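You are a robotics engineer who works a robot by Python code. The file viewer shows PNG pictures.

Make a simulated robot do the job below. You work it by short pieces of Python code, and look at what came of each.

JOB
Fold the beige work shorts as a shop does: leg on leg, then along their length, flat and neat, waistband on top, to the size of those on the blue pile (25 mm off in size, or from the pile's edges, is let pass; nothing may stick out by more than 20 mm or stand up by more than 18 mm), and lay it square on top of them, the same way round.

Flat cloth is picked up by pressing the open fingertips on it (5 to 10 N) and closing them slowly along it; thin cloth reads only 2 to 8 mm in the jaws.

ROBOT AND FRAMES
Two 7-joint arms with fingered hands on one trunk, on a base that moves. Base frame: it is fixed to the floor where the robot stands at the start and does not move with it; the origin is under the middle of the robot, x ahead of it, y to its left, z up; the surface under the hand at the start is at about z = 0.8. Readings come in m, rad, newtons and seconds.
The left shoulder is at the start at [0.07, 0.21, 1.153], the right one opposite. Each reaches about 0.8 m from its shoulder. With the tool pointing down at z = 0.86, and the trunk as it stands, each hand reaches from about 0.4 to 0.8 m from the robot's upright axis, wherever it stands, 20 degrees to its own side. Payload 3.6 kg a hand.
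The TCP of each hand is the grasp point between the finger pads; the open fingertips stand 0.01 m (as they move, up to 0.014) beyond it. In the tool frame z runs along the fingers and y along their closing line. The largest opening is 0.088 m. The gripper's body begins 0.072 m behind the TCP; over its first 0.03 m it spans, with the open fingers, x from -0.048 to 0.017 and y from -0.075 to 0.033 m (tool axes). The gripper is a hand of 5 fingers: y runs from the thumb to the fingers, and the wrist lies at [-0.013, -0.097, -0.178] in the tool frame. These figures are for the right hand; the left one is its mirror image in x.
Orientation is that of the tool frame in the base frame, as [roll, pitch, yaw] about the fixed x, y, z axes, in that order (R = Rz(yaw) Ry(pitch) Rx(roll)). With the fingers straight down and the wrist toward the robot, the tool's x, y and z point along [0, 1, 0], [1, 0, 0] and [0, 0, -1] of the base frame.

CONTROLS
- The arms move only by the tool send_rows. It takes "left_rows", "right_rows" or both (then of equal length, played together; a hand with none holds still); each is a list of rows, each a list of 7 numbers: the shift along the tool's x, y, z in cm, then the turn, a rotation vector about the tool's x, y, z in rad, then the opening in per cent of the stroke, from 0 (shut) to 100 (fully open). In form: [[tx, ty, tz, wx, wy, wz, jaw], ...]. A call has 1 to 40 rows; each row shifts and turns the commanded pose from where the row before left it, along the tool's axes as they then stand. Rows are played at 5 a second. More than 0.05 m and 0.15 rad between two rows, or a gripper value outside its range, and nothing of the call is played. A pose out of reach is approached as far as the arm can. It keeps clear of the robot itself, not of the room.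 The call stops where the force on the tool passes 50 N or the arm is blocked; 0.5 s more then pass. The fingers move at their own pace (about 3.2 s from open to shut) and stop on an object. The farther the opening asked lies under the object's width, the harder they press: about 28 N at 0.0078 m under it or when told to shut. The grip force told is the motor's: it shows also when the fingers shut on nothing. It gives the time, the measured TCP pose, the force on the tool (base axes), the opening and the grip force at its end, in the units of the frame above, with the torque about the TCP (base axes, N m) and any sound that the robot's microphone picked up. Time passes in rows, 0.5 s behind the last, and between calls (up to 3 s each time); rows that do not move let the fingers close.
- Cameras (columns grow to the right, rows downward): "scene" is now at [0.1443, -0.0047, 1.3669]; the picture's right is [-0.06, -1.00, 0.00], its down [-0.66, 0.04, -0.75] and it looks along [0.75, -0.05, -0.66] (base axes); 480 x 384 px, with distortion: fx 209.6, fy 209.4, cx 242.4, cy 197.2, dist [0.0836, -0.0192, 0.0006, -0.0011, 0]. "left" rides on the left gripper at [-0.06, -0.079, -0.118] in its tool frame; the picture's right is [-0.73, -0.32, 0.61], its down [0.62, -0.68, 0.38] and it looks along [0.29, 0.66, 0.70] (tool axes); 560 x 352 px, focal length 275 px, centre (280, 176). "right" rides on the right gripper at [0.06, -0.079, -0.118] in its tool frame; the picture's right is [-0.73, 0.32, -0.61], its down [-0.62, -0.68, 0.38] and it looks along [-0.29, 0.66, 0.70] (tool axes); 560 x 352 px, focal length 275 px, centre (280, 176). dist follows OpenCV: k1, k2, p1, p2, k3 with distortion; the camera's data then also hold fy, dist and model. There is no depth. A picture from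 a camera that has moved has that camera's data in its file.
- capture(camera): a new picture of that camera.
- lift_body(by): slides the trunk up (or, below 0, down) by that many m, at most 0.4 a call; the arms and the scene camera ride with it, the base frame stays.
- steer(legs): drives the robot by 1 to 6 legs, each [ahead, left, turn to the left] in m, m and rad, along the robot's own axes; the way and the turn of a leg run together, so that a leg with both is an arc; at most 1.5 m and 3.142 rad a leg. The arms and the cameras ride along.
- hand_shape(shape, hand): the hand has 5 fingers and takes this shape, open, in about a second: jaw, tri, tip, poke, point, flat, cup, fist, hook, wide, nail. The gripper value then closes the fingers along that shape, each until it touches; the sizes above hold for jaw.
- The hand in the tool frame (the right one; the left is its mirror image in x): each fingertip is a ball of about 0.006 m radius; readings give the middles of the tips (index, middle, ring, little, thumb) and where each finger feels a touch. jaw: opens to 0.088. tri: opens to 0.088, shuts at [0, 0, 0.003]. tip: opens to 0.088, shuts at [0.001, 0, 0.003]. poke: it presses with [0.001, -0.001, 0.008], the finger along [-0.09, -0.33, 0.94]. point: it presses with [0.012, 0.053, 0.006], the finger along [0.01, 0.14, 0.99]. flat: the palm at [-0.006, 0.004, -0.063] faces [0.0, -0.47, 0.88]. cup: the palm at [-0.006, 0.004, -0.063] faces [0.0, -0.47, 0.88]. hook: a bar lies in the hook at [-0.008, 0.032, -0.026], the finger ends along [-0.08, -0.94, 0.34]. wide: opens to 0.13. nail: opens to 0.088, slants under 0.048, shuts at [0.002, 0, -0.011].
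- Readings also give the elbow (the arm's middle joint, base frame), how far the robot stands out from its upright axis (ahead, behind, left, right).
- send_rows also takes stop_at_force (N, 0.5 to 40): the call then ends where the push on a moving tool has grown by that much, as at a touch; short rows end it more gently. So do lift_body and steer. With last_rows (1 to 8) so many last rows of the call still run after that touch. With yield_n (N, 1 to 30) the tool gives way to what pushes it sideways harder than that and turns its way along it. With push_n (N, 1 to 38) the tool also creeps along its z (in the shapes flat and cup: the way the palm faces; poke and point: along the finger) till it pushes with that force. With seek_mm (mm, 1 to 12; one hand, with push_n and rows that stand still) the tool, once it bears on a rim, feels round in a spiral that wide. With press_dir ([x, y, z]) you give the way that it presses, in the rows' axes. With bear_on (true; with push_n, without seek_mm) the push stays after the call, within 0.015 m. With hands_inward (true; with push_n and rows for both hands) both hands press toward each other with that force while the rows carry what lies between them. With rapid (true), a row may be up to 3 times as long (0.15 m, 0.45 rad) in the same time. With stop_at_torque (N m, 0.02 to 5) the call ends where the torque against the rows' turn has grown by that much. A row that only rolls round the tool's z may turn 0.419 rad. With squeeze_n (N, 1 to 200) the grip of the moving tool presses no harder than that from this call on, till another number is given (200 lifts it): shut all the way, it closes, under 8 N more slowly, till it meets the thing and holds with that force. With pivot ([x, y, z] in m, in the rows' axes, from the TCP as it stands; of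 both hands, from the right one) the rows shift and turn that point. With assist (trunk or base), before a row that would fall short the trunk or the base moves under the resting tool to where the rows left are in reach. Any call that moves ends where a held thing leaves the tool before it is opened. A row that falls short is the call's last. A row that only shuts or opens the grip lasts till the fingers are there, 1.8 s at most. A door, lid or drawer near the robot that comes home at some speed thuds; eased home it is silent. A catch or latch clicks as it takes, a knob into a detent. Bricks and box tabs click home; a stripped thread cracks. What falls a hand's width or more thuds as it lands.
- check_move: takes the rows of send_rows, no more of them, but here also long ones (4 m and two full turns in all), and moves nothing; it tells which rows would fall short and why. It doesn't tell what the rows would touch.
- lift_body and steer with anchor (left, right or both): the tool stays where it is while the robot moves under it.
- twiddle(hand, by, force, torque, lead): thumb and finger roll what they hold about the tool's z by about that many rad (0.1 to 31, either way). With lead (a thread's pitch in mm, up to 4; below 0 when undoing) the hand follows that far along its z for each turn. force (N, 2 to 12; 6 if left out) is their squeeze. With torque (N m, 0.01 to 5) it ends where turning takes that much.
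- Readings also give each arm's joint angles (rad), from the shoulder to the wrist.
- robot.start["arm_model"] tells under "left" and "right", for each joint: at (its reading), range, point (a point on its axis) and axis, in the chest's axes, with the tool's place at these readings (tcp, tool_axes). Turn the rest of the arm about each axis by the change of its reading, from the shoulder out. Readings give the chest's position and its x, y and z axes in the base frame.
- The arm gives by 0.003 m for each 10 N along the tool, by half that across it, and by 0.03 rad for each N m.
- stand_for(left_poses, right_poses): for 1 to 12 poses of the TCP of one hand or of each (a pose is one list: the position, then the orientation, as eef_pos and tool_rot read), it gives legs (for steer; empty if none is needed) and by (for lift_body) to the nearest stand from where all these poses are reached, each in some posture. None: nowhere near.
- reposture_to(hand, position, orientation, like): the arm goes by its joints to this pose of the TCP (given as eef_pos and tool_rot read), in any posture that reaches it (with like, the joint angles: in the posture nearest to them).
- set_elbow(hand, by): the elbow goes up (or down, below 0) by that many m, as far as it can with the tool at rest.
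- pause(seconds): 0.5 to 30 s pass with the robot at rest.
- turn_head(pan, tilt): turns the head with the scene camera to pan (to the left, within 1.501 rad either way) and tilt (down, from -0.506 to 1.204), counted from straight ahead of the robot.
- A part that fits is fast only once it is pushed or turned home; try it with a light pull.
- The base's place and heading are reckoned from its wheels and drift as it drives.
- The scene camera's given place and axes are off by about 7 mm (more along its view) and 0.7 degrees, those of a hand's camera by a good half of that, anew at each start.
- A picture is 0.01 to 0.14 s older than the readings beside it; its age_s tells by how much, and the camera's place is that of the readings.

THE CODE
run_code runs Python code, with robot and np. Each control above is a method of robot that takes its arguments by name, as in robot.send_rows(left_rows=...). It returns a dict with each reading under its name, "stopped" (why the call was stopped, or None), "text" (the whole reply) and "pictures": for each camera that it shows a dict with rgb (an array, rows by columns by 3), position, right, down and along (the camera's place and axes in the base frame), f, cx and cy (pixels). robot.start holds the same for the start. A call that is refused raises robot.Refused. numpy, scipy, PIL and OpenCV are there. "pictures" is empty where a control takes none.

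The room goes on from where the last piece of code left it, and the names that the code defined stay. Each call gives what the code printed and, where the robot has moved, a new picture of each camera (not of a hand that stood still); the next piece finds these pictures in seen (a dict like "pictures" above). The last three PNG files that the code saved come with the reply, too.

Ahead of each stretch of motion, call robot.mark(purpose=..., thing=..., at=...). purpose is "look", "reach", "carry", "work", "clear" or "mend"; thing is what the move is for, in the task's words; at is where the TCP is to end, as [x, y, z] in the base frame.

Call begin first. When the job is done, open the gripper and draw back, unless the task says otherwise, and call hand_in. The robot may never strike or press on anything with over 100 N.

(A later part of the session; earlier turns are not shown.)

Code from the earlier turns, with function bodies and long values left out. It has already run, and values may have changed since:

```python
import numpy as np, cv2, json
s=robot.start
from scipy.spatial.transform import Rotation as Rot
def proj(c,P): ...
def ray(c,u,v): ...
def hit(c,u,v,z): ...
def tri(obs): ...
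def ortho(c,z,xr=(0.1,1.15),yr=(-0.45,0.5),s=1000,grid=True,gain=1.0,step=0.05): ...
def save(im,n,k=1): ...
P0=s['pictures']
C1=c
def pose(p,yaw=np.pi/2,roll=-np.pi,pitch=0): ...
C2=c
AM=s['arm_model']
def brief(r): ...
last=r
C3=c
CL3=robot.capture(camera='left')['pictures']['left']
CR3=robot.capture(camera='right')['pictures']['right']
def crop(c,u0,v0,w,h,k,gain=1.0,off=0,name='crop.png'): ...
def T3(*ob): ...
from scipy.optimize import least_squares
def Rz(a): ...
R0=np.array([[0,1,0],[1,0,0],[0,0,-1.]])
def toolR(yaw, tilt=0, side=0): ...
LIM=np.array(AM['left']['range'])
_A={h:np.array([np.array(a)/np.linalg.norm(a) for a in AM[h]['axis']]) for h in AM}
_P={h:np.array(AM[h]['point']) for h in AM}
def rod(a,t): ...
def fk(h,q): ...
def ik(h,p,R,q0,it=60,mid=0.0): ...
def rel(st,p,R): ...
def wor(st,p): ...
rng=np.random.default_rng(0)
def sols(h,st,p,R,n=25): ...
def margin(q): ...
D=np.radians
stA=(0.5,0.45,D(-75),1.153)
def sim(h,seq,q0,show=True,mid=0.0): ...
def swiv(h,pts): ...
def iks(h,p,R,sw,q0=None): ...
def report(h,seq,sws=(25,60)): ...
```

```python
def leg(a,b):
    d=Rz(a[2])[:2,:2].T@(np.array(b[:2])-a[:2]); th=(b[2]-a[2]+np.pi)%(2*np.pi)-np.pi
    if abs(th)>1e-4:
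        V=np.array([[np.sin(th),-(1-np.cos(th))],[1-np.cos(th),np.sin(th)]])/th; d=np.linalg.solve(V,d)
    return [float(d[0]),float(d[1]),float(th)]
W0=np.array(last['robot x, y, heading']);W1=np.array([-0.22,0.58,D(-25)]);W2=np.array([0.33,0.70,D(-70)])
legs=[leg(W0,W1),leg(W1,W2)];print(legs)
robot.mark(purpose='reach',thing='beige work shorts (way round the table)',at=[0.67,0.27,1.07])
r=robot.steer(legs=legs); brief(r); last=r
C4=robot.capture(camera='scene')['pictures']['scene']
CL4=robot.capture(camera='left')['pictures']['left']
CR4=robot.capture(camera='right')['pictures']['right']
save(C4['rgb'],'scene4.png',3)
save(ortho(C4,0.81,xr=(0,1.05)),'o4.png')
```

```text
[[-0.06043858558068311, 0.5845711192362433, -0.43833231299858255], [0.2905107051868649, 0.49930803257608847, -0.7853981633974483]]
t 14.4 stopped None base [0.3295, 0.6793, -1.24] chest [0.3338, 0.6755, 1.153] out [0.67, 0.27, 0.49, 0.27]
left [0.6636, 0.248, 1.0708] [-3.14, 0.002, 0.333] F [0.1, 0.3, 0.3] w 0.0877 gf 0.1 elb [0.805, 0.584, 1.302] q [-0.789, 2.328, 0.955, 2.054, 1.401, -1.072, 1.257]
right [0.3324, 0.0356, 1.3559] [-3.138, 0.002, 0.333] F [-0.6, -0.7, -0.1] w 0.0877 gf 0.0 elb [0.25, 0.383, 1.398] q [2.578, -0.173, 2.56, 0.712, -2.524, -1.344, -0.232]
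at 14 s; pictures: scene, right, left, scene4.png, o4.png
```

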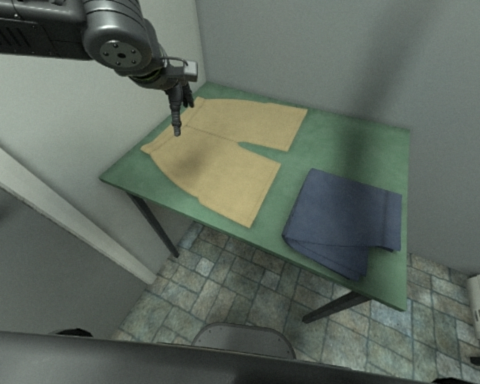

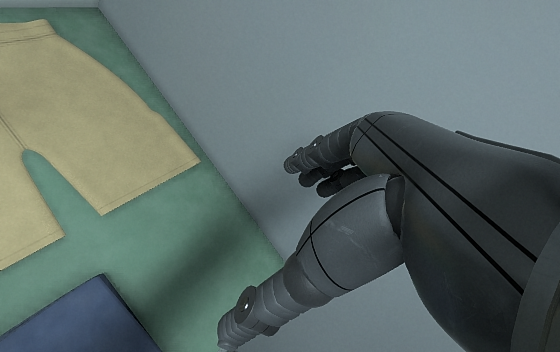

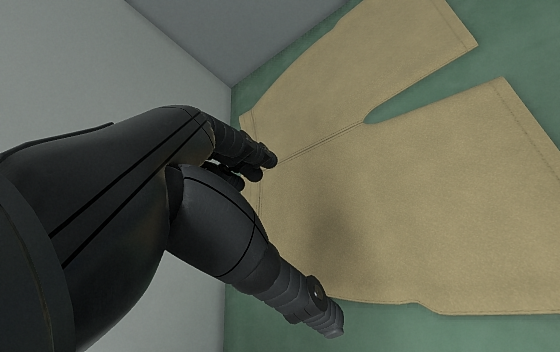

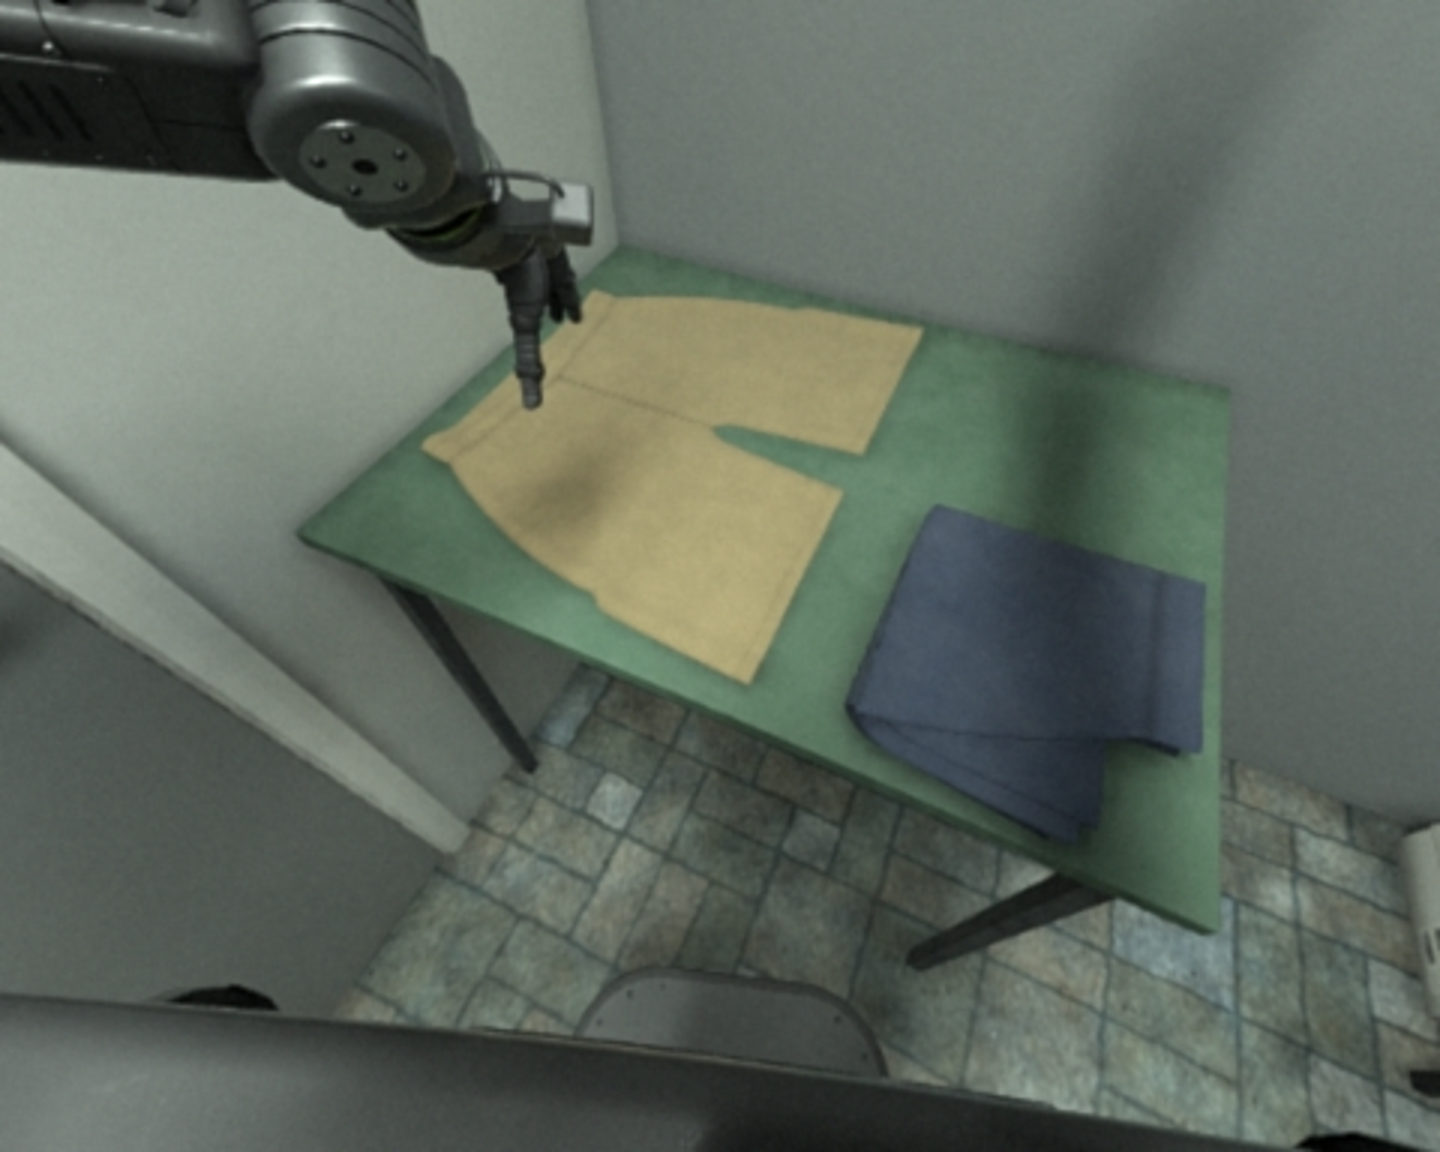

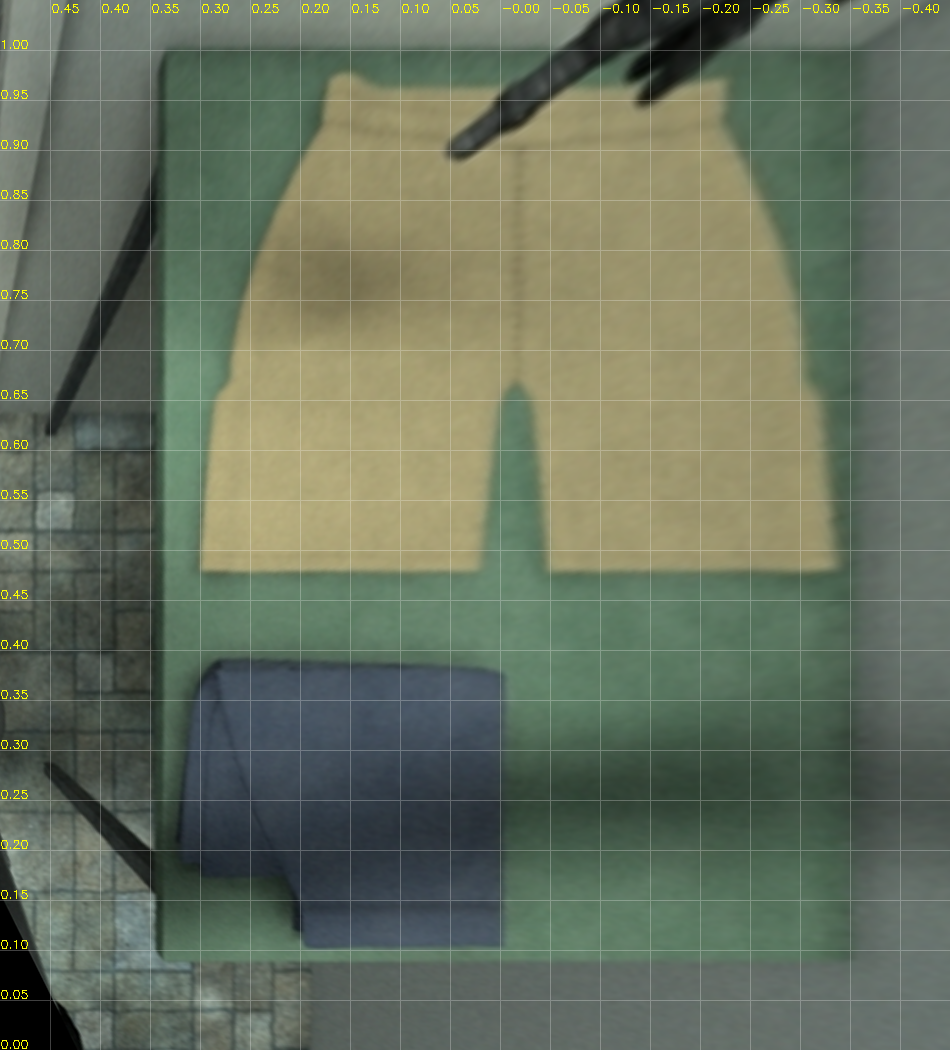

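```python
save(CL4['rgb'],'a.png',3);save(CR4['rgb'],'b.png',3);save(CR3['rgb'],'c.png',3)
```

```text
at 14 s; pictures: a.png, b.png, c.png
```

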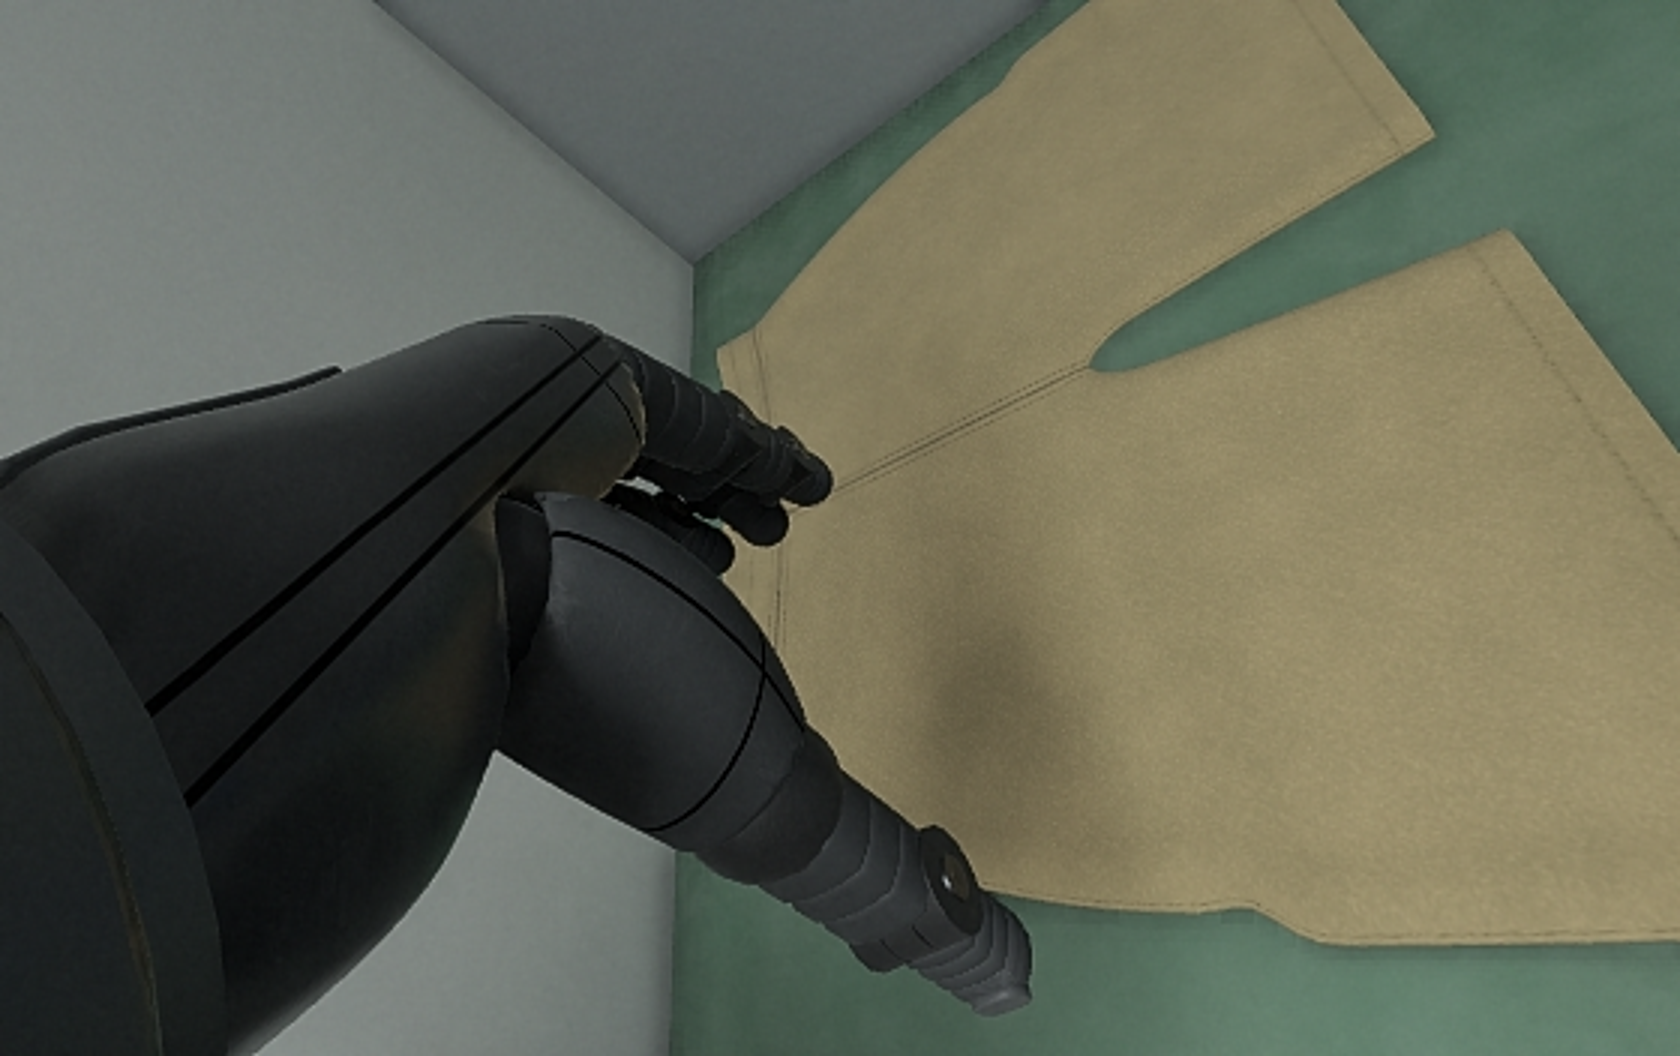

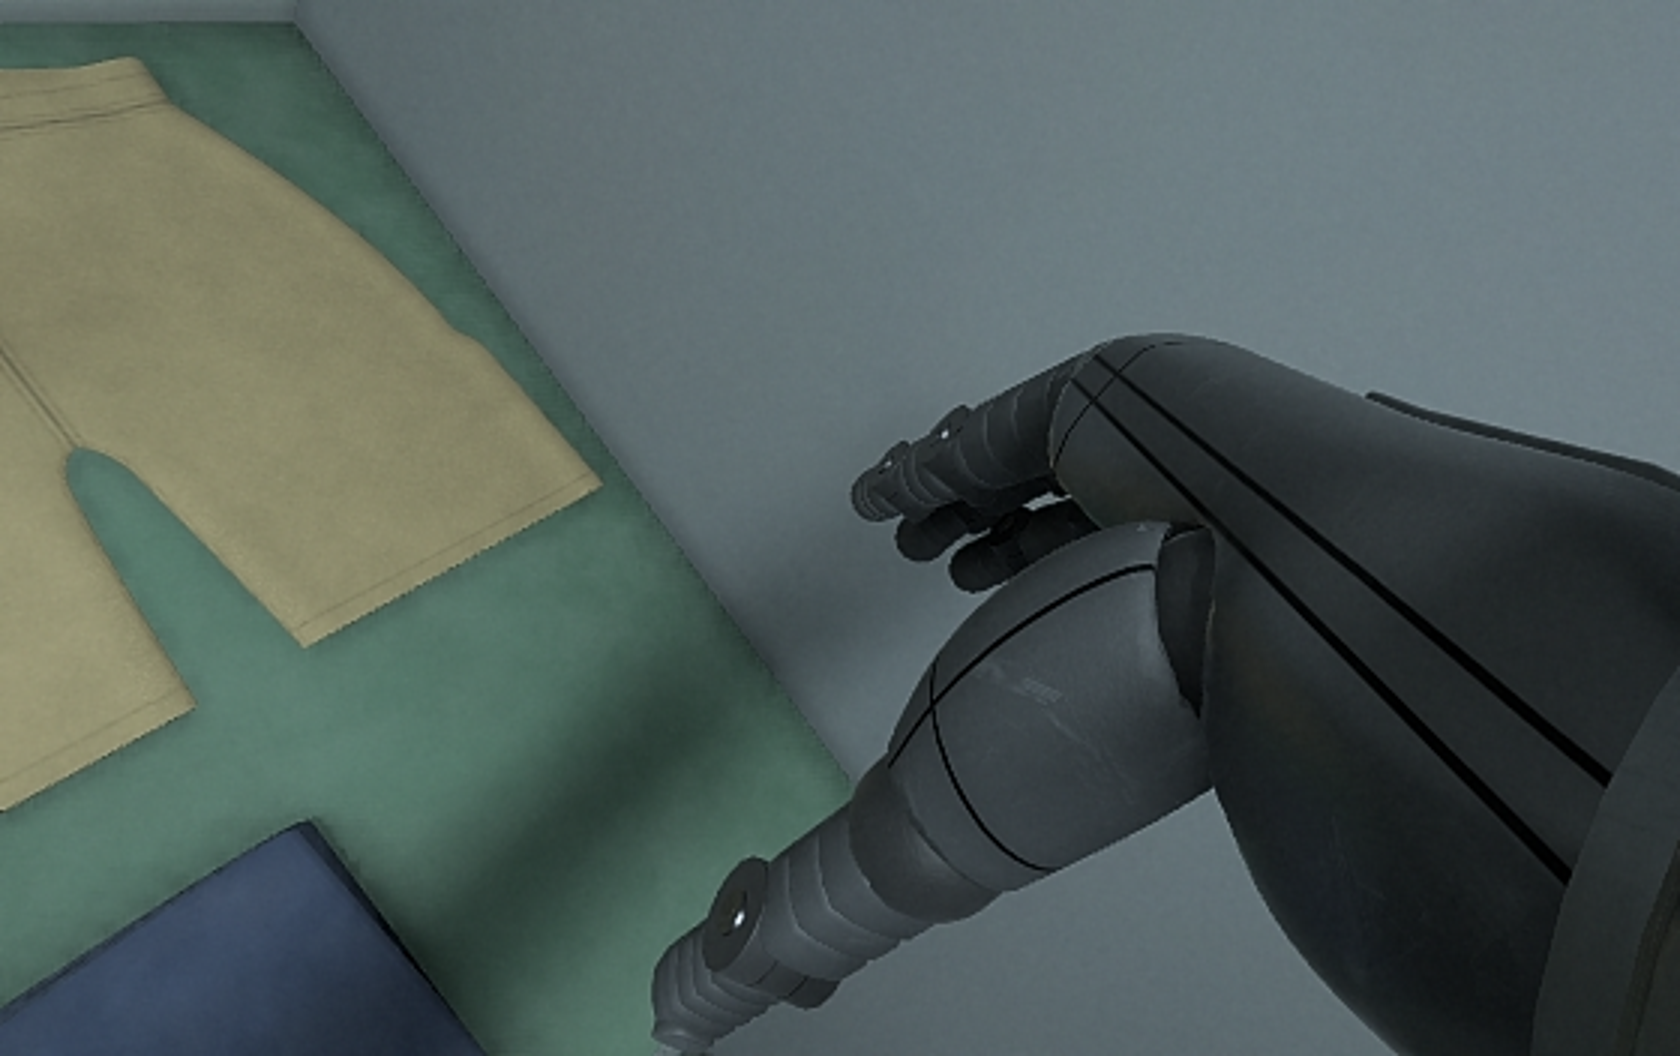

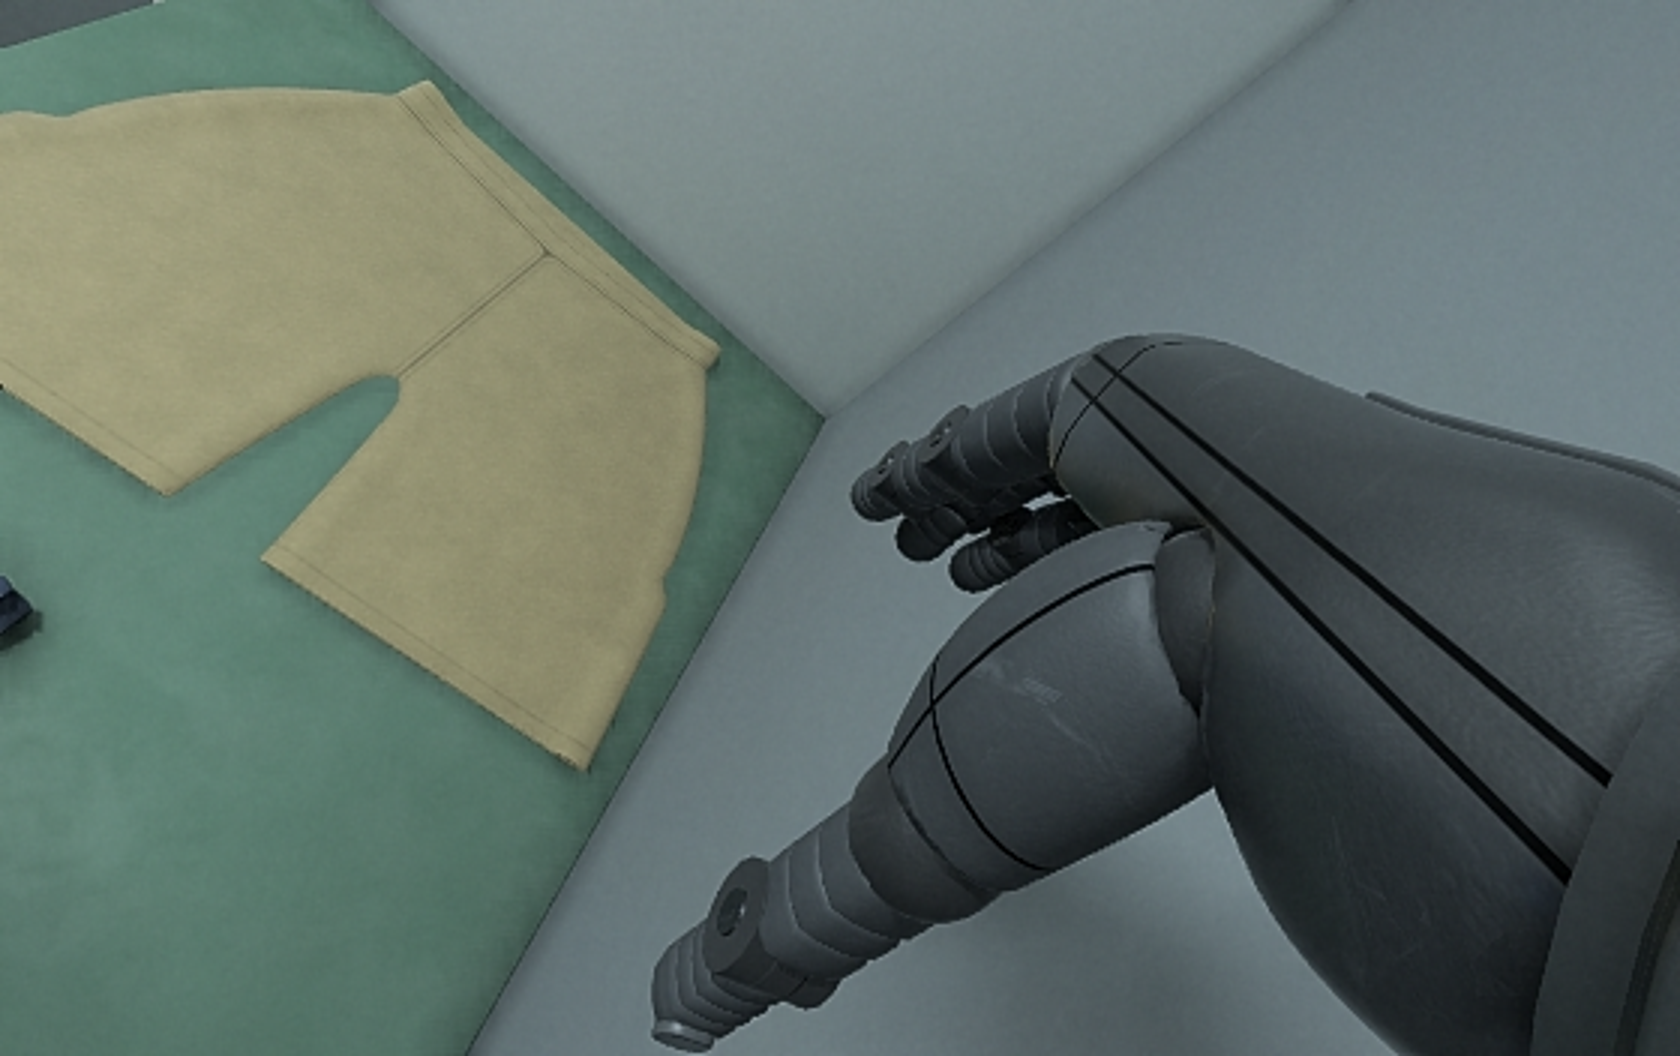

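```python
VIEWS={'S0':(P0['scene'],'scene',0),'L0':(P0['left'],'left',0),'R0':(P0['right'],'right',0),'S1':(C1,'scene',0),'S2':(C2,'scene',0),
'S3':(C3,'scene',1),'L3':(CL3,'left',1),'R3':(CR3,'right',1),'S4':(C4,'scene',2),'L4':(CL4,'left',2),'R4':(CR4,'right',2)}
OBS={
'crotch':dict(S0=(695,657),R0=(80,642),L0=(1350,347),S1=(729,386),S3=(790,342),L3=(1052,120),R3=(397,378),S4=(712,429),L4=(1089,365),R4=(77,447)),
'T':dict(S0=(693,541),R0=(342,421),L0=(1098,157),S1=(730,252),S3=(798,256),L3=(922,28),R3=(546,254),S4=(558,377)),
'wl':dict(S0=(565,514),R0=(180,203),L0=(840,302),S1=(584,211),S3=(688,222),L3=(744,150),R3=(429,81),S4=(421,444)),
'wr':dict(S0=(817,512),R0=(587,521),S1=(876,218),S3=(919,239),R3=(720,347),S4=(595,290),L4=(717,349),R4=(136,58)),
'hLi':dict(S0=(664,798),L0=(1670,722),S1=(692,522),S3=(757,426),L3=(1165,292),R3=(167,495),S4=(843,492),L4=(1507,229),R4=(196,708)),
'hRi':dict(S0=(736,795),S1=(762,522),S3=(812,432),L3=(1277,200),R3=(262,558),S4=(863,455),L4=(1435,135),R4=(305,647)),
'hLo':dict(S0=(359,815),S1=(409,517),S2=(1008,637),S3=(541,405),L3=(803,585),S4=(749,684)),
'hRo':dict(S0=(1018,780),S1=(1047,521),S3=(1042,442),R3=(586,771),S4=(924,328),R4=(602,486)),
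'tFR':dict(S0=(905,499),R0=(726,587),S1=(986,206),S3=(1010,236),R3=(825,419),S4=(620,245),L4=(694,263),R4=(296,23)),
'tFL':dict(R0=(36,41),S1=(470,203),S2=(1363,492),S3=(601,213),L3=(646,259),S4=(299,530)),
'tNL':dict(S3=(393,682),S4=(1217,928)),
'tNR':dict(S3=(1162,760),S4=(1231,388)),
'pFR':dict(S0=(654,897),S1=(685,600),S3=(748,467),L3=(1270,374),S4=(936,506),R4=(300,825)),
'pFL':dict(S1=(374,600),S3=(518,451),L3=(843,703),S4=(855,708)),
'pNR':dict(S3=(731,671),S4=(1204,584)),
'pNL':dict(S3=(529,656),S4=(1200,750)),
'pH1':dict(S1=(269,824),S3=(437,577),S4=(1072,838)),
}
names=list(OBS); cams=['scene','left','right']
def corr(c,d,b=None):
    M=np.array([c['right'],c['down'],c['along']],float).T; u,_,vt=np.linalg.svd(M); M=u@vt
    p=np.asarray(c['position'])+M@d[:3]; M=M@Rot.from_rotvec(d[3:]).as_matrix()
    if b is not None: p=Rz(b[2])@p+[b[0],b[1],0]; M=Rz(b[2])@M
    o=dict(c); o.update(position=p,right=M[:,0],down=M[:,1],along=M[:,2]); return o
def px(uv): return (np.array(uv)+.5)/3-.5
def BA():
    ns=max(v[2] for v in VIEWS.values()); names=list(OBS)
    X0=np.array([tri([(VIEWS[k][0],*px(uv)) for k,uv in OBS[n].items()])[0] for n in names])
    def un(x): return x[:18].reshape(3,6),np.vstack([np.zeros(3),x[18:18+3*ns].reshape(ns,3)]),x[18+3*ns:].reshape(-1,3)
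    def f(x):
        d,b,X=un(x); V={k:corr(c,d[cams.index(n)],b[i]) for k,(c,n,i) in VIEWS.items()}
        r=[(proj(V[k],X[j])-px(uv))/0.5 for j,n in enumerate(names) for k,uv in OBS[n].items()]
        sig=np.array([[.005,.005,.008,.008,.008,.008],[.003]*3+[.005]*3,[.003]*3+[.005]*3])
        zt=[X[names.index(n),2] for n in ['tFR','tFL','tNL','tNR']]
        return np.r_[np.concatenate(r),(d/sig).ravel(),b[1:].ravel()/0.02,(np.array(zt)-np.mean(zt))/0.001]
    r=least_squares(f,np.r_[np.zeros(18+3*ns),X0.ravel()],loss='soft_l1',x_scale=0.01)
    d,b,X=un(r.x); print('rms',np.sqrt(np.mean(r.fun**2))*0.5); print(d);print(b)
    for n,x in zip(names,X): print(n,x)
    return d,b,dict(zip(names,X))
np.set_printoptions(precision=4)
CAL,BERR,PT=BA()
```

```text
rms 0.3584608253323849
[[ 0.0004  0.0032  0.0038 -0.0022  0.0033 -0.0049]
 [-0.0001  0.0024  0.0004  0.0001  0.004   0.0005]
 [-0.0008  0.0003  0.0004  0.0003  0.0053 -0.0003]]
[[ 0.      0.      0.    ]
 [-0.0027  0.0021  0.004 ]
 [ 0.0031  0.012  -0.0018]]
crotch [ 0.6673 -0.0012  0.8057]
T [ 0.8929 -0.0011  0.808 ]
wl [0.9541 0.1876 0.8212]
wr [ 0.9575 -0.1959  0.8125]
hLi [0.4801 0.0344 0.806 ]
hRi [ 0.4799 -0.0361  0.805 ]
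hLo [0.4805 0.3113 0.8113]
hRo [ 0.4801 -0.3152  0.8104]
tFR [ 1.0007 -0.3489  0.8013]
tFL [0.9994 0.3446 0.8014]
tNL [0.0883 0.3438 0.8015]
tNR [ 0.0869 -0.3471  0.8019]
pFR [0.3779 0.0371 0.8321]
pFL [0.3797 0.307  0.8291]
pNR [0.1167 0.0304 0.8276]
pNL [0.1144 0.2174 0.8269]
pH1 [0.1969 0.335  0.8237]
at 14 s; pictures: none, as the robot has not moved
```

```python
b_now=BERR[2].copy()
def t2w(p,R=None):
    q=Rz(b_now[2])@np.asarray(p)+[b_now[0],b_now[1],0]
    return q if R is None else (q,Rz(b_now[2])@R)
def w2t(p,R=None):
    q=Rz(-b_now[2])@(np.asarray(p)-[b_now[0],b_now[1],0])
    return q if R is None else (q,Rz(-b_now[2])@R)
def eul(R): return [float(a) for a in Rot.from_matrix(R).as_euler('xyz')]
def cur(h,r=None):
    r=r or last; return t2w(r[h+'_eef_pos'],Rot.from_euler('xyz',r[h+'_tool_rot']).as_matrix())
def stand(r=None):
    r=r or last; p=t2w(r['chest position']); return (p[0],p[1],r['robot x, y, heading'][2]+b_now[2],p[2])
def cam(n):
    c=robot.capture(camera=n)['pictures'][n]; return corr(c,CAL[cams.index(n)],b_now)
A=(0.46,0.43,D(-70),1.20)
st=stand(); st2=(st[0],st[1],st[2],1.20); print(st)
PRE={}
for h,p,R in [('left',[0.88,-0.13,0.92],toolR(D(-75),0.2)),('right',[0.515,-0.22,0.92],toolR(D(-90),0.3))]:
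    pr,Rr=rel(A,p,R); q,e,pts=iks(h,pr,Rr,D(25)); PRE[h]=(wor(st2,pr),Rz(st2[2])@Rr,q)
    print(h,PRE[h][0],q,e,wor(A,pts)[3])
    q0=np.array(last[h+'_joint angles'])
    for a in np.linspace(0,1,7):
        pp,RR,pts,_=fk(h,q0*(1-a)+q*a); print('   tcp',wor(st2,pp),'elb',wor(st2,pts[3]),'wr',wor(st2,pts[5]))
```

```text
(np.float64(0.33814535758715786), np.float64(0.6869381893862498), np.float64(-1.2417834788325899), np.float64(1.153))
left [0.7468 0.1186 0.92  ] [ 0.6588  0.2944 -0.3144  1.4218  0.3062 -1.145   0.1898] 1.1661390216594462e-10 [0.8252 0.2751 0.9839]
   tcp [0.6655 0.2607 1.122 ] elb [0.8094 0.5943 1.3498] wr [0.6456 0.3572 1.2993]
   tcp [0.8479 0.2893 1.1723] elb [0.8454 0.6922 1.3115] wr [0.7837 0.4065 1.3249]
   tcp [0.9798 0.3587 1.1491] elb [0.8578 0.7562 1.2304] wr [0.8896 0.4718 1.2913]
   tcp [1.0345 0.3951 1.0577] elb [0.8484 0.7661 1.1293] wr [0.9439 0.5003 1.2057]
   tcp [1.0059 0.3541 0.9515] elb [0.8186 0.7184 1.0384] wr [0.9355 0.4598 1.1097]
   tcp [0.9036 0.2451 0.8938] elb [0.7691 0.6283 0.9851] wr [0.8615 0.3598 1.0558]
   tcp [0.7468 0.1186 0.92  ] elb [0.7001 0.5248 0.9839] wr [0.7279 0.2481 1.0751]
right [0.3801 0.036  0.92  ] [ 0.5527  0.2126 -0.4789  1.6363 -0.2358 -1.3683  0.794 ] 7.2524740290495725e-12 [0.2981 0.1069 0.9568]
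   tcp [0.3318 0.051  1.4064] elb [0.254  0.3946 1.4455] wr [0.2884 0.139  1.5839]
   tcp [ 0.2047 -0.0133  1.2584] elb [0.2476 0.3223 1.3813] wr [0.1769 0.0467 1.4502]
   tcp [ 0.0723 -0.0263  1.1763] elb [0.2391 0.2758 1.3019] wr [0.0829 0.0374 1.3686]
   tcp [-0.0099 -0.0306  1.1738] elb [0.2293 0.2558 1.2141] wr [0.0602 0.0551 1.3438]
   tcp [ 0.0241 -0.0598  1.1945] elb [0.217  0.2631 1.1222] wr [0.1285 0.0634 1.3172]
   tcp [ 0.1853 -0.0781  1.1252] elb [0.1985 0.3    1.0328] wr [0.255  0.0851 1.2234]
   tcp [0.3801 0.036  0.92  ] elb [0.1698 0.3672 0.9568] wr [0.3703 0.1812 1.0613]
at 14 s; pictures: none, as the robot has not moved
```

```python
from scipy.spatial.transform import Slerp
def mkrows(p,R,poses):
    rows=[]
    for p1,R1,j in poses:
        d=R.T@(np.asarray(p1)-p)*100; w=Rot.from_matrix(R.T@R1).as_rotvec()
        rows.append([float(x) for x in np.r_[d,w,j]]); p,R=np.asarray(p1,float),R1
    return rows
def interp(keys,ns,smooth=False):
    # keys: list of (p,R,jaw); ns: rows per segment
    out=[]
    for (p0,Ra,j0),(p1,Rb,j1),n in zip(keys[:-1],keys[1:],ns):
        rv=Rot.from_matrix(Ra.T@Rb).as_rotvec()
        for i in range(1,n+1):
            a=i/n
            if smooth: a=0.5*a+0.5*(3*a*a-2*a**3)
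            out.append((np.asarray(p0)*(1-a)+np.asarray(p1)*a,Ra@Rot.from_rotvec(rv*a).as_matrix(),j0*(1-a)+j1*a))
    return out
def path(h,keys,ns,j0,smooth=False,start=None):
    p,R=start if start is not None else cur(h)
    return mkrows(p,R,interp([(p,R,j0)]+keys,ns,smooth))
pl,Rl,ql=PRE['left']
rows=path('left',[(pl-[0,0,0.047],Rl,100)],[10],100)
print(robot.check_move(left_rows=rows)['text'])
rows=path('left',[(np.array([0.68,0.24,0.95]),toolR(D(-73),0.4),100),(pl-[0,0,0.047],Rl,100)],[6,6],100)
print(robot.check_move(left_rows=rows)['text'])
h='left'
for p,R in [([0.66,0.2,0.97],toolR(D(-75),0.5)),([0.62,0.2,0.97],toolR(D(-85),0.5)),([0.6,0.22,0.95],toolR(D(-90),0.5))]:
    q,e,pts=iks(h,*rel(st2,p,R),D(40));print(p,q,e)
    q0=np.array(last[h+'_joint angles'])
    for a in np.linspace(0,1,5):
        pp,RR,pts,_=fk(h,q0*(1-a)+q*a); print('   tcp',wor(st2,pp),'elb',wor(st2,pts[3]),'wr',wor(st2,pts[5]))
```

```text
left hand would fall short: row 9, 10 (row 9: joint 1, 2 at its end (1 is at the shoulder); short by 0.026 m and 0.017 rad; another posture of the arm reaches the last pose; with assist the robot looks for a place from which the rows are in reach)
left fingertips at the last pose, as now bent (base frame): [[0.749, 0.061, 0.882], [0.763, 0.063, 0.881], [0.776, 0.067, 0.884], [0.788, 0.075, 0.899], [0.73, 0.157, 0.863]]
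left hand would fall short: row 11, 12 (row 11: joint 1, 2 at its end (1 is at the shoulder); short by 0.026 m and 0.035 rad; another posture of the arm reaches the last pose; with assist the robot looks for a place from which the rows are in reach)
left fingertips at the last pose, as now bent (base frame): [[0.749, 0.061, 0.882], [0.763, 0.063, 0.881], [0.776, 0.067, 0.884], [0.787, 0.075, 0.899], [0.73, 0.156, 0.863]]
[0.66, 0.2, 0.97] [ 0.408   0.5291 -0.55    2.082   0.0158 -1.1657  0.7093] 3.808681990723873e-10
   tcp [0.6655 0.2607 1.122 ] elb [0.8094 0.5943 1.3498] wr [0.6456 0.3572 1.2993]
   tcp [0.8662 0.3221 1.1191] elb [0.8534 0.7162 1.2847] wr [0.7915 0.4304 1.2735]
   tcp [0.9294 0.3715 1.0286] elb [0.853  0.7701 1.1584] wr [0.8422 0.4782 1.1775]
   tcp [0.849  0.3149 0.9415] elb [0.8119 0.7275 1.0296] wr [0.781  0.4417 1.0845]
   tcp [0.66 0.2  0.97] elb [0.7348 0.6129 0.9607] wr [0.6281 0.3677 1.0796]
[0.62, 0.2, 0.97] [ 0.4102  0.5227 -0.5769  2.1011  0.1282 -1.0913  0.6016] 1.3634221474156043e-09
   tcp [0.6655 0.2607 1.122 ] elb [0.8094 0.5943 1.3498] wr [0.6456 0.3572 1.2993]
   tcp [0.8596 0.3228 1.1138] elb [0.8535 0.7165 1.2842] wr [0.791  0.4309 1.2711]
   tcp [0.9131 0.3681 1.0202] elb [0.8528 0.7701 1.157 ] wr [0.839  0.4783 1.1736]
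   tcp [0.8208 0.3086 0.9358] elb [0.8109 0.7268 1.028 ] wr [0.7736 0.4415 1.0816]
   tcp [0.62 0.2  0.97] elb [0.7328 0.6115 0.9597] wr [0.6177 0.3707 1.0796]
[0.6, 0.22, 0.95] [ 0.3197  0.5427 -0.5767  2.1456  0.1471 -1.013   0.5515] 1.1717079302986165e-09
   tcp [0.6655 0.2607 1.122 ] elb [0.8094 0.5943 1.3498] wr [0.6456 0.3572 1.2993]
   tcp [0.8515 0.3222 1.1038] elb [0.8538 0.7139 1.2838] wr [0.7875 0.4296 1.2636]
   tcp [0.8984 0.3687 1.0068] elb [0.8527 0.7715 1.1591] wr [0.832  0.4796 1.1632]
   tcp [0.8015 0.3182 0.9207] elb [0.8095 0.739  1.0289] wr [0.765  0.4524 1.0684]
   tcp [0.6  0.22 0.95] elb [0.7305 0.6353 0.9515] wr [0.6126 0.3902 1.0596]
at 14 s; pictures: scene
```

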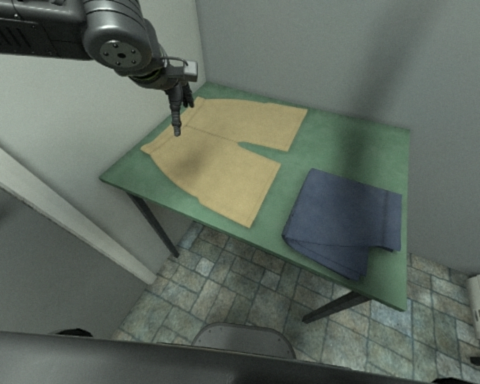

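```python
def repo(h,p,R,q):
    pt,Rt=w2t(p,R); return robot.reposture_to(hand=h,position=[float(x) for x in pt],orientation=eul(Rt),like=[float(x) for x in q])
robot.mark(purpose='reach',thing='beige work shorts',at=[0.67,0.19,0.97])
last=robot.lift_body(by=0.047); brief(last)
st=stand()
p,R=np.array([0.67,0.19,0.97]),toolR(D(-76),0.45)
q,e,pts=iks('left',*rel(st,p,R),D(25))
try:
    last=repo('left',p,R,q); brief(last)
    p,R=np.array([0.38,0.05,0.96]),toolR(D(-91),0.45)
    q,e,pts=iks('right',*rel(stand(),p,R),D(25)); print(q,e)
    robot.mark(purpose='reach',thing='beige work shorts',at=list(w2t(p)))
    last=repo('right',p,R,q); brief(last)
except robot.Refused as e: print('refused',e)
```

```text
t 15.6 stopped None base [0.3295, 0.6792, -1.24] chest [0.3333, 0.6757, 1.2] out [0.67, 0.27, 0.49, 0.27]
left [0.6634, 0.2483, 1.1172] [-3.14, 0.002, 0.333] F [-0.1, 0.7, 0.2] w 0.0877 gf 0.1 elb [0.805, 0.584, 1.348] q [-0.791, 2.328, 0.953, 2.056, 1.398, -1.07, 1.258]
right [0.3316, 0.0358, 1.4026] [-3.14, 0.002, 0.333] F [-0.5, -0.8, -0.5] w 0.0877 gf 0.1 elb [0.251, 0.383, 1.445] q [2.58, -0.175, 2.56, 0.719, -2.522, -1.34, -0.234]
t 19.1 stopped None base [0.3295, 0.6792, -1.24] chest [0.3331, 0.6758, 1.1993] out [0.67, 0.27, 0.47, 0.27]
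left [0.667, 0.1786, 0.9695] [2.695, -0.001, 0.249] F [1.2, 1.0, 1.4] w 0.0878 gf 0.0 elb [0.776, 0.588, 1.008] q [0.616, 0.693, -0.761, 2.032, 0.148, -1.159, 0.883]
right [0.3316, 0.0358, 1.4031] [-3.14, 0.002, 0.333] F [-1.1, -0.7, -0.8] w 0.0877 gf 0.0 elb [0.25, 0.382, 1.444] q [2.576, -0.173, 2.559, 0.707, -2.524, -1.346, -0.23]
[ 0.5116  0.2229 -0.4993  1.7922 -0.3565 -1.3809  0.8063] 9.285899904348443e-12
refused it found no way there; nothing moved
at 19 s; pictures: scene, right, left
```

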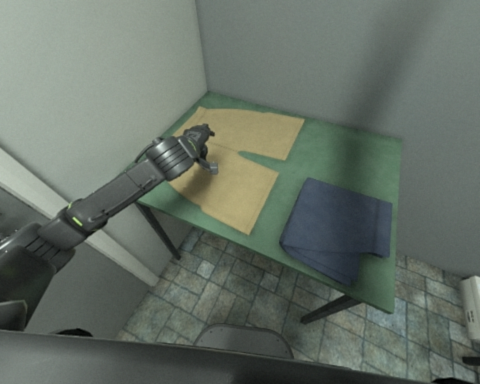

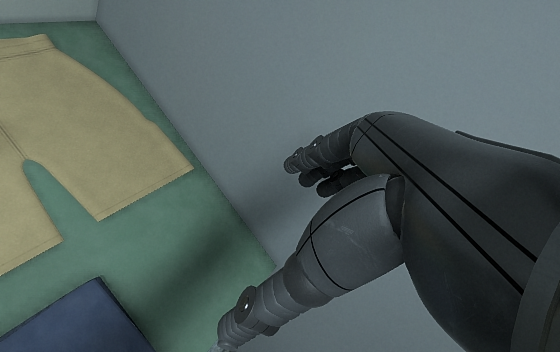

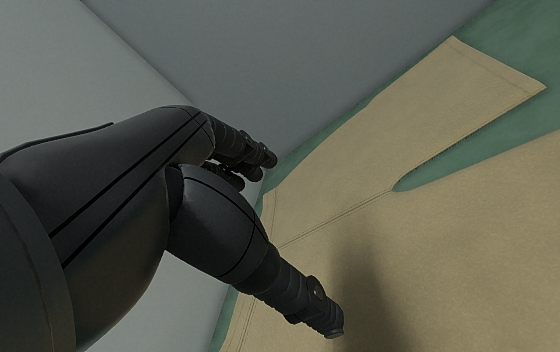

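```python
st=stand(); h='right'; q0=np.array(last['right_joint angles']); p0=fk(h,q0)[0]
def dev(q):
    p1=fk(h,q)[0]; u=(p1-p0); L=np.linalg.norm(u); u/=L; m=0; zmin=9
    for a in np.linspace(0,1,15):
        pp=fk(h,q0*(1-a)+q*a)[0]; t=np.clip((pp-p0)@u,0,L); m=max(m,np.linalg.norm(pp-p0-t*u)); zmin=min(zmin,pp[2]-p1[2])
    return m,zmin
res=[]
for x in [0.38,0.28,0.18]:
  for y in [0.05,-0.01]:
    for z in [0.96,1.05]:
      for tl in [0.3,0.6,0.9]:
        for yw in [-91,-110]:
          for sw in [20,-20]:
            q,e,pts=iks(h,*rel(st,[x,y,z],toolR(D(yw),tl)),D(sw),q0=[0.9,0.2,0,1,0,-1,0.3])
            if e<1e-3: res.append((dev(q),x,y,z,tl,yw,sw,np.round(q,2)))
res.sort(key=lambda a:a[0][0])
for a in res[:12]: print(np.round(a[0],3),a[1:])
print([ (np.round(a[0],3),a[1:]) for a in res if a[1]==0.38][:5])
```

```text
[0.117 0.   ] (0.18, -0.01, 1.05, 0.3, -110, -20, array([ 0.79, -0.19,  0.44,  1.74, -0.64, -1.39,  0.  ]))
[0.135 0.   ] (0.18, -0.01, 0.96, 0.3, -91, -20, array([ 0.58, -0.1 ,  0.5 ,  1.73, -0.17, -1.26, -0.25]))
[0.142 0.   ] (0.18, -0.01, 0.96, 0.3, -110, -20, array([ 0.59, -0.15,  0.41,  1.69, -0.56, -1.23,  0.15]))
[0.147 0.   ] (0.18, 0.05, 0.96, 0.3, -91, -20, array([ 0.43, -0.17,  0.49,  1.99, -0.16, -1.36, -0.27]))
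[0.154 0.   ] (0.18, 0.05, 0.96, 0.3, -110, -20, array([ 0.43, -0.21,  0.37,  1.96, -0.55, -1.32,  0.1 ]))
[0.156 0.   ] (0.18, -0.01, 0.96, 0.6, -91, -20, array([ 0.41, -0.15,  0.51,  1.82, -0.04, -0.89, -0.31]))
[ 0.162 -0.03 ] (0.18, -0.01, 1.05, 0.6, -91, -20, array([ 0.57, -0.12,  0.47,  1.92, -0.11, -1.15, -0.28]))
[ 0.162 -0.003] (0.18, -0.01, 0.96, 0.9, -91, -20, array([ 0.29, -0.19,  0.53,  1.79,  0.26, -0.46, -0.54]))
[ 0.164 -0.009] (0.18, -0.01, 1.05, 0.6, -110, -20, array([ 0.58, -0.19,  0.35,  1.87, -0.62, -1.08,  0.11]))
[0.166 0.   ] (0.28, -0.01, 1.05, 0.3, -91, -20, array([ 0.78, -0.27,  0.36,  1.72, -0.47, -1.39, -0.14]))
[0.169 0.   ] (0.18, -0.01, 0.96, 0.6, -110, -20, array([ 0.42, -0.2 ,  0.38,  1.77, -0.64, -0.85,  0.25]))
[ 0.173 -0.019] (0.18, 0.05, 0.96, 0.6, -91, -20, array([ 0.25, -0.23,  0.49,  2.06, -0.01, -0.96, -0.32]))
[(array([0.206, 0.   ]), (0.38, -0.01, 1.05, 0.3, -110, -20, array([ 0.87, -0.38,  0.13,  1.38, -0.93, -1.39,  0.49]))), (array([0.216, 0.   ]), (0.38, -0.01, 0.96, 0.3, -110, -20, array([ 0.71, -0.35,  0.12,  1.33, -0.93, -1.24,  0.62]))), (array([0.222, 0.   ]), (0.38, -0.01, 1.05, 0.3, -91, -20, array([ 0.81, -0.33,  0.17,  1.54, -0.6 , -1.35,  0.12]))), (array([0.233, 0.   ]), (0.38, -0.01, 0.96, 0.3, -91, -20, array([ 0.64, -0.31,  0.16,  1.48, -0.58, -1.15,  0.2 ]))), (array([0.253, 0.   ]), (0.38, 0.05, 0.96, 0.3, -110, -20, array([ 0.53, -0.38, -0.02,  1.6 , -0.93, -1.35,  0.58])))]
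at 19 s; pictures: none, as the robot has not moved
```

```python
p,R=np.array([0.21,0.035,0.97]),toolR(D(-92),0.33)
q,e,pts=iks('right',*rel(st,p,R),D(-12),q0=[0.9,0.2,0,1,0,-1,0.3]); print(q,e,dev(q))
robot.mark(purpose='reach',thing='beige work shorts',at=list(w2t(p)))
try:
    last=repo('right',p,R,q); brief(last)
    st=stand()
    for h in ['left','right']:
        print(h,'at A',wor(A,rel(st,*cur(h))[0]),'elb',wor(A,rel(st,t2w(last[h+'_elbow']),np.eye(3))[0]))
except robot.Refused as e: print('refused',e)
```

```text
[ 0.4211 -0.083   0.3215  1.9448 -0.201  -1.3355 -0.0675] 1.0694409221076963e-13 (np.float64(0.19767182444864664), np.float64(0.0))
t 25.2 stopped None base [0.3295, 0.6792, -1.24] chest [0.332, 0.6758, 1.2002] out [0.64, 0.27, 0.47, 0.5]
left [0.6658, 0.179, 0.9701] [2.695, -0.001, 0.249] F [0.7, 0.9, 1.2] w 0.0878 gf 0.0 elb [0.776, 0.588, 1.009] q [0.611, 0.691, -0.757, 2.032, 0.147, -1.159, 0.881]
right [0.2068, 0.0229, 0.9697] [2.81, 0.0, -0.031] F [0.9, 0.3, -0.1] w 0.0878 gf 0.1 elb [-0.002, 0.363, 1.007] q [0.433, 0.778, -0.358, 1.957, 0.192, -1.339, 0.86]
left at A [ 0.8028 -0.0606  0.9699] elb [0.9055 0.3503 1.0088]
right at A [ 0.3467 -0.2251  0.9695] elb [0.1318 0.1112 1.0068]
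at 25 s; pictures: scene, right
```

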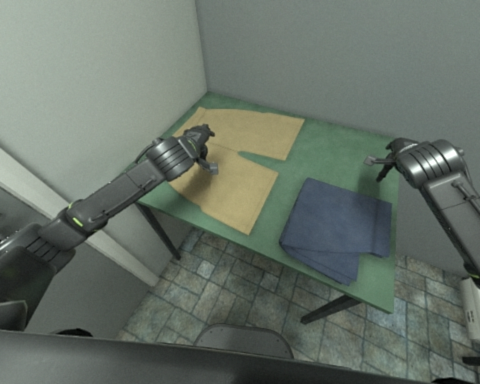

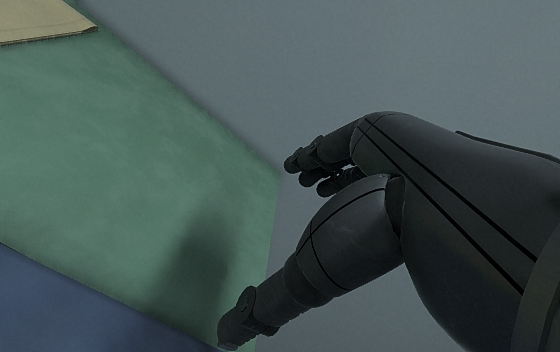

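```python
def go(l=None,r=None,**kw):
    global last
    a={}
    if l is not None: a['left_rows']=l
    if r is not None: a['right_rows']=r
    last=robot.send_rows(**a,**kw); return last
def show(r=None):
    r=r or last
    print('t',r['time'],'stopped',r['stopped'],'stand',np.round(stand(r),3))
    for h in ['left','right']:
        p,R=cur(h,r); z=R[:,2]
        print(h,np.round(p,4),'z',np.round(z,2),'y',np.round(R[:,1],2),'F',r[h+'_ft_force'],'w',r[h+'_gripper_width'],'gf',r[h+'_finger_force'],'elb',np.round(t2w(r[h+'_elbow']),3),'q',np.round(r[h+'_joint angles'],2))
    for k in r:
        if k not in s and k!='pictures': print('  +',k,r[k])
st=stand(); rows={}
for h,p,R in [('left',[0.885,-0.13,0.91],toolR(D(-75),0.15)),('right',[0.515,-0.22,0.91],toolR(D(-90),0.25))]:
    pr,Rr=rel(A,p,R); rows[h]=path(h,[(wor(st,pr),Rz(st[2])@Rr,55)],[7],100,smooth=True)
print(robot.check_move(left_rows=rows['left'],right_rows=rows['right'])['text'])
robot.mark(purpose='reach',thing='far leg and waistband of the beige work shorts',at=[0.515,-0.23,0.91])
go(rows['left'],rows['right']); show()
st=stand()
ex=wor(A,rel(st,t2w(last['left_elbow']),np.eye(3))[0]);print(ex)
if ex[0]<0.9 and not last['stopped']:
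    b=last['robot x, y, heading']; bw=t2w([b[0],b[1],0])
    last=robot.steer(legs=[leg(np.array([bw[0],bw[1],b[2]+b_now[2]]),np.array([A[0]-0.003,A[1]+0.003,A[2]]))]); show()
    S5,L5,R5=[robot.capture(camera=n)['pictures'][n] for n in cams]
    save(S5['rgb'],'a.png',3);save(L5['rgb'],'b.png',3);save(R5['rgb'],'c.png',3)
```

```text
every row is in reach
left fingertips at the last pose, as now bent (base frame): [[0.754, 0.059, 0.916], [0.768, 0.061, 0.915], [0.781, 0.065, 0.918], [0.793, 0.073, 0.933], [0.736, 0.156, 0.902]]
right fingertips at the last pose, as now bent (base frame): [[0.379, -0.023, 0.921], [0.365, -0.024, 0.92], [0.351, -0.023, 0.923], [0.338, -0.017, 0.938], [0.376, 0.073, 0.897]]
t 27.9 stopped None stand [ 0.337  0.687 -1.242  1.2  ]
left [0.7506 0.1185 0.9101] z [ 0.04 -0.15 -0.99] y [ 0.23 -0.96  0.15] F [0.4, 0.4, 1.1] w 0.0473 gf 0.1 elb [0.767 0.533 1.04 ] q [ 0.87  0.57 -0.8   1.38  0.56 -1.02  0.51]
right [0.3784 0.0364 0.9102] z [-0.01 -0.25 -0.97] y [-0.02 -0.97  0.25] F [-0.1, 1.1, -0.2] w 0.0473 gf 0.0 elb [0.11  0.311 1.02 ] q [ 0.81  0.5  -0.94  1.63  0.09 -1.41  1.18]
  + left joints allow a turn about the tool's z of [1.396, -0.698]
  + right joints allow a turn about the tool's z of [0.0, -2.443]
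[0.8928 0.2848 1.0405]
t 30.2 stopped None stand [ 0.457  0.437 -1.229  1.2  ]
left [ 0.8786 -0.1253  0.9119] z [ 0.04 -0.15 -0.99] y [ 0.25 -0.96  0.15] F [0.4, 0.3, 0.6] w 0.0473 gf 0.0 elb [0.891 0.288 1.04 ] q [ 0.87  0.57 -0.8   1.39  0.56 -1.02  0.51]
right [ 0.5071 -0.2123  0.9116] z [-0.   -0.25 -0.97] y [-0.01 -0.97  0.25] F [-0.6, 0.1, -0.2] w 0.0473 gf 0.0 elb [0.235 0.057 1.02 ] q [ 0.81  0.5  -0.94  1.63  0.09 -1.41  1.18]
at 30 s; pictures: scene, right, left, a.png, b.png, c.png
```

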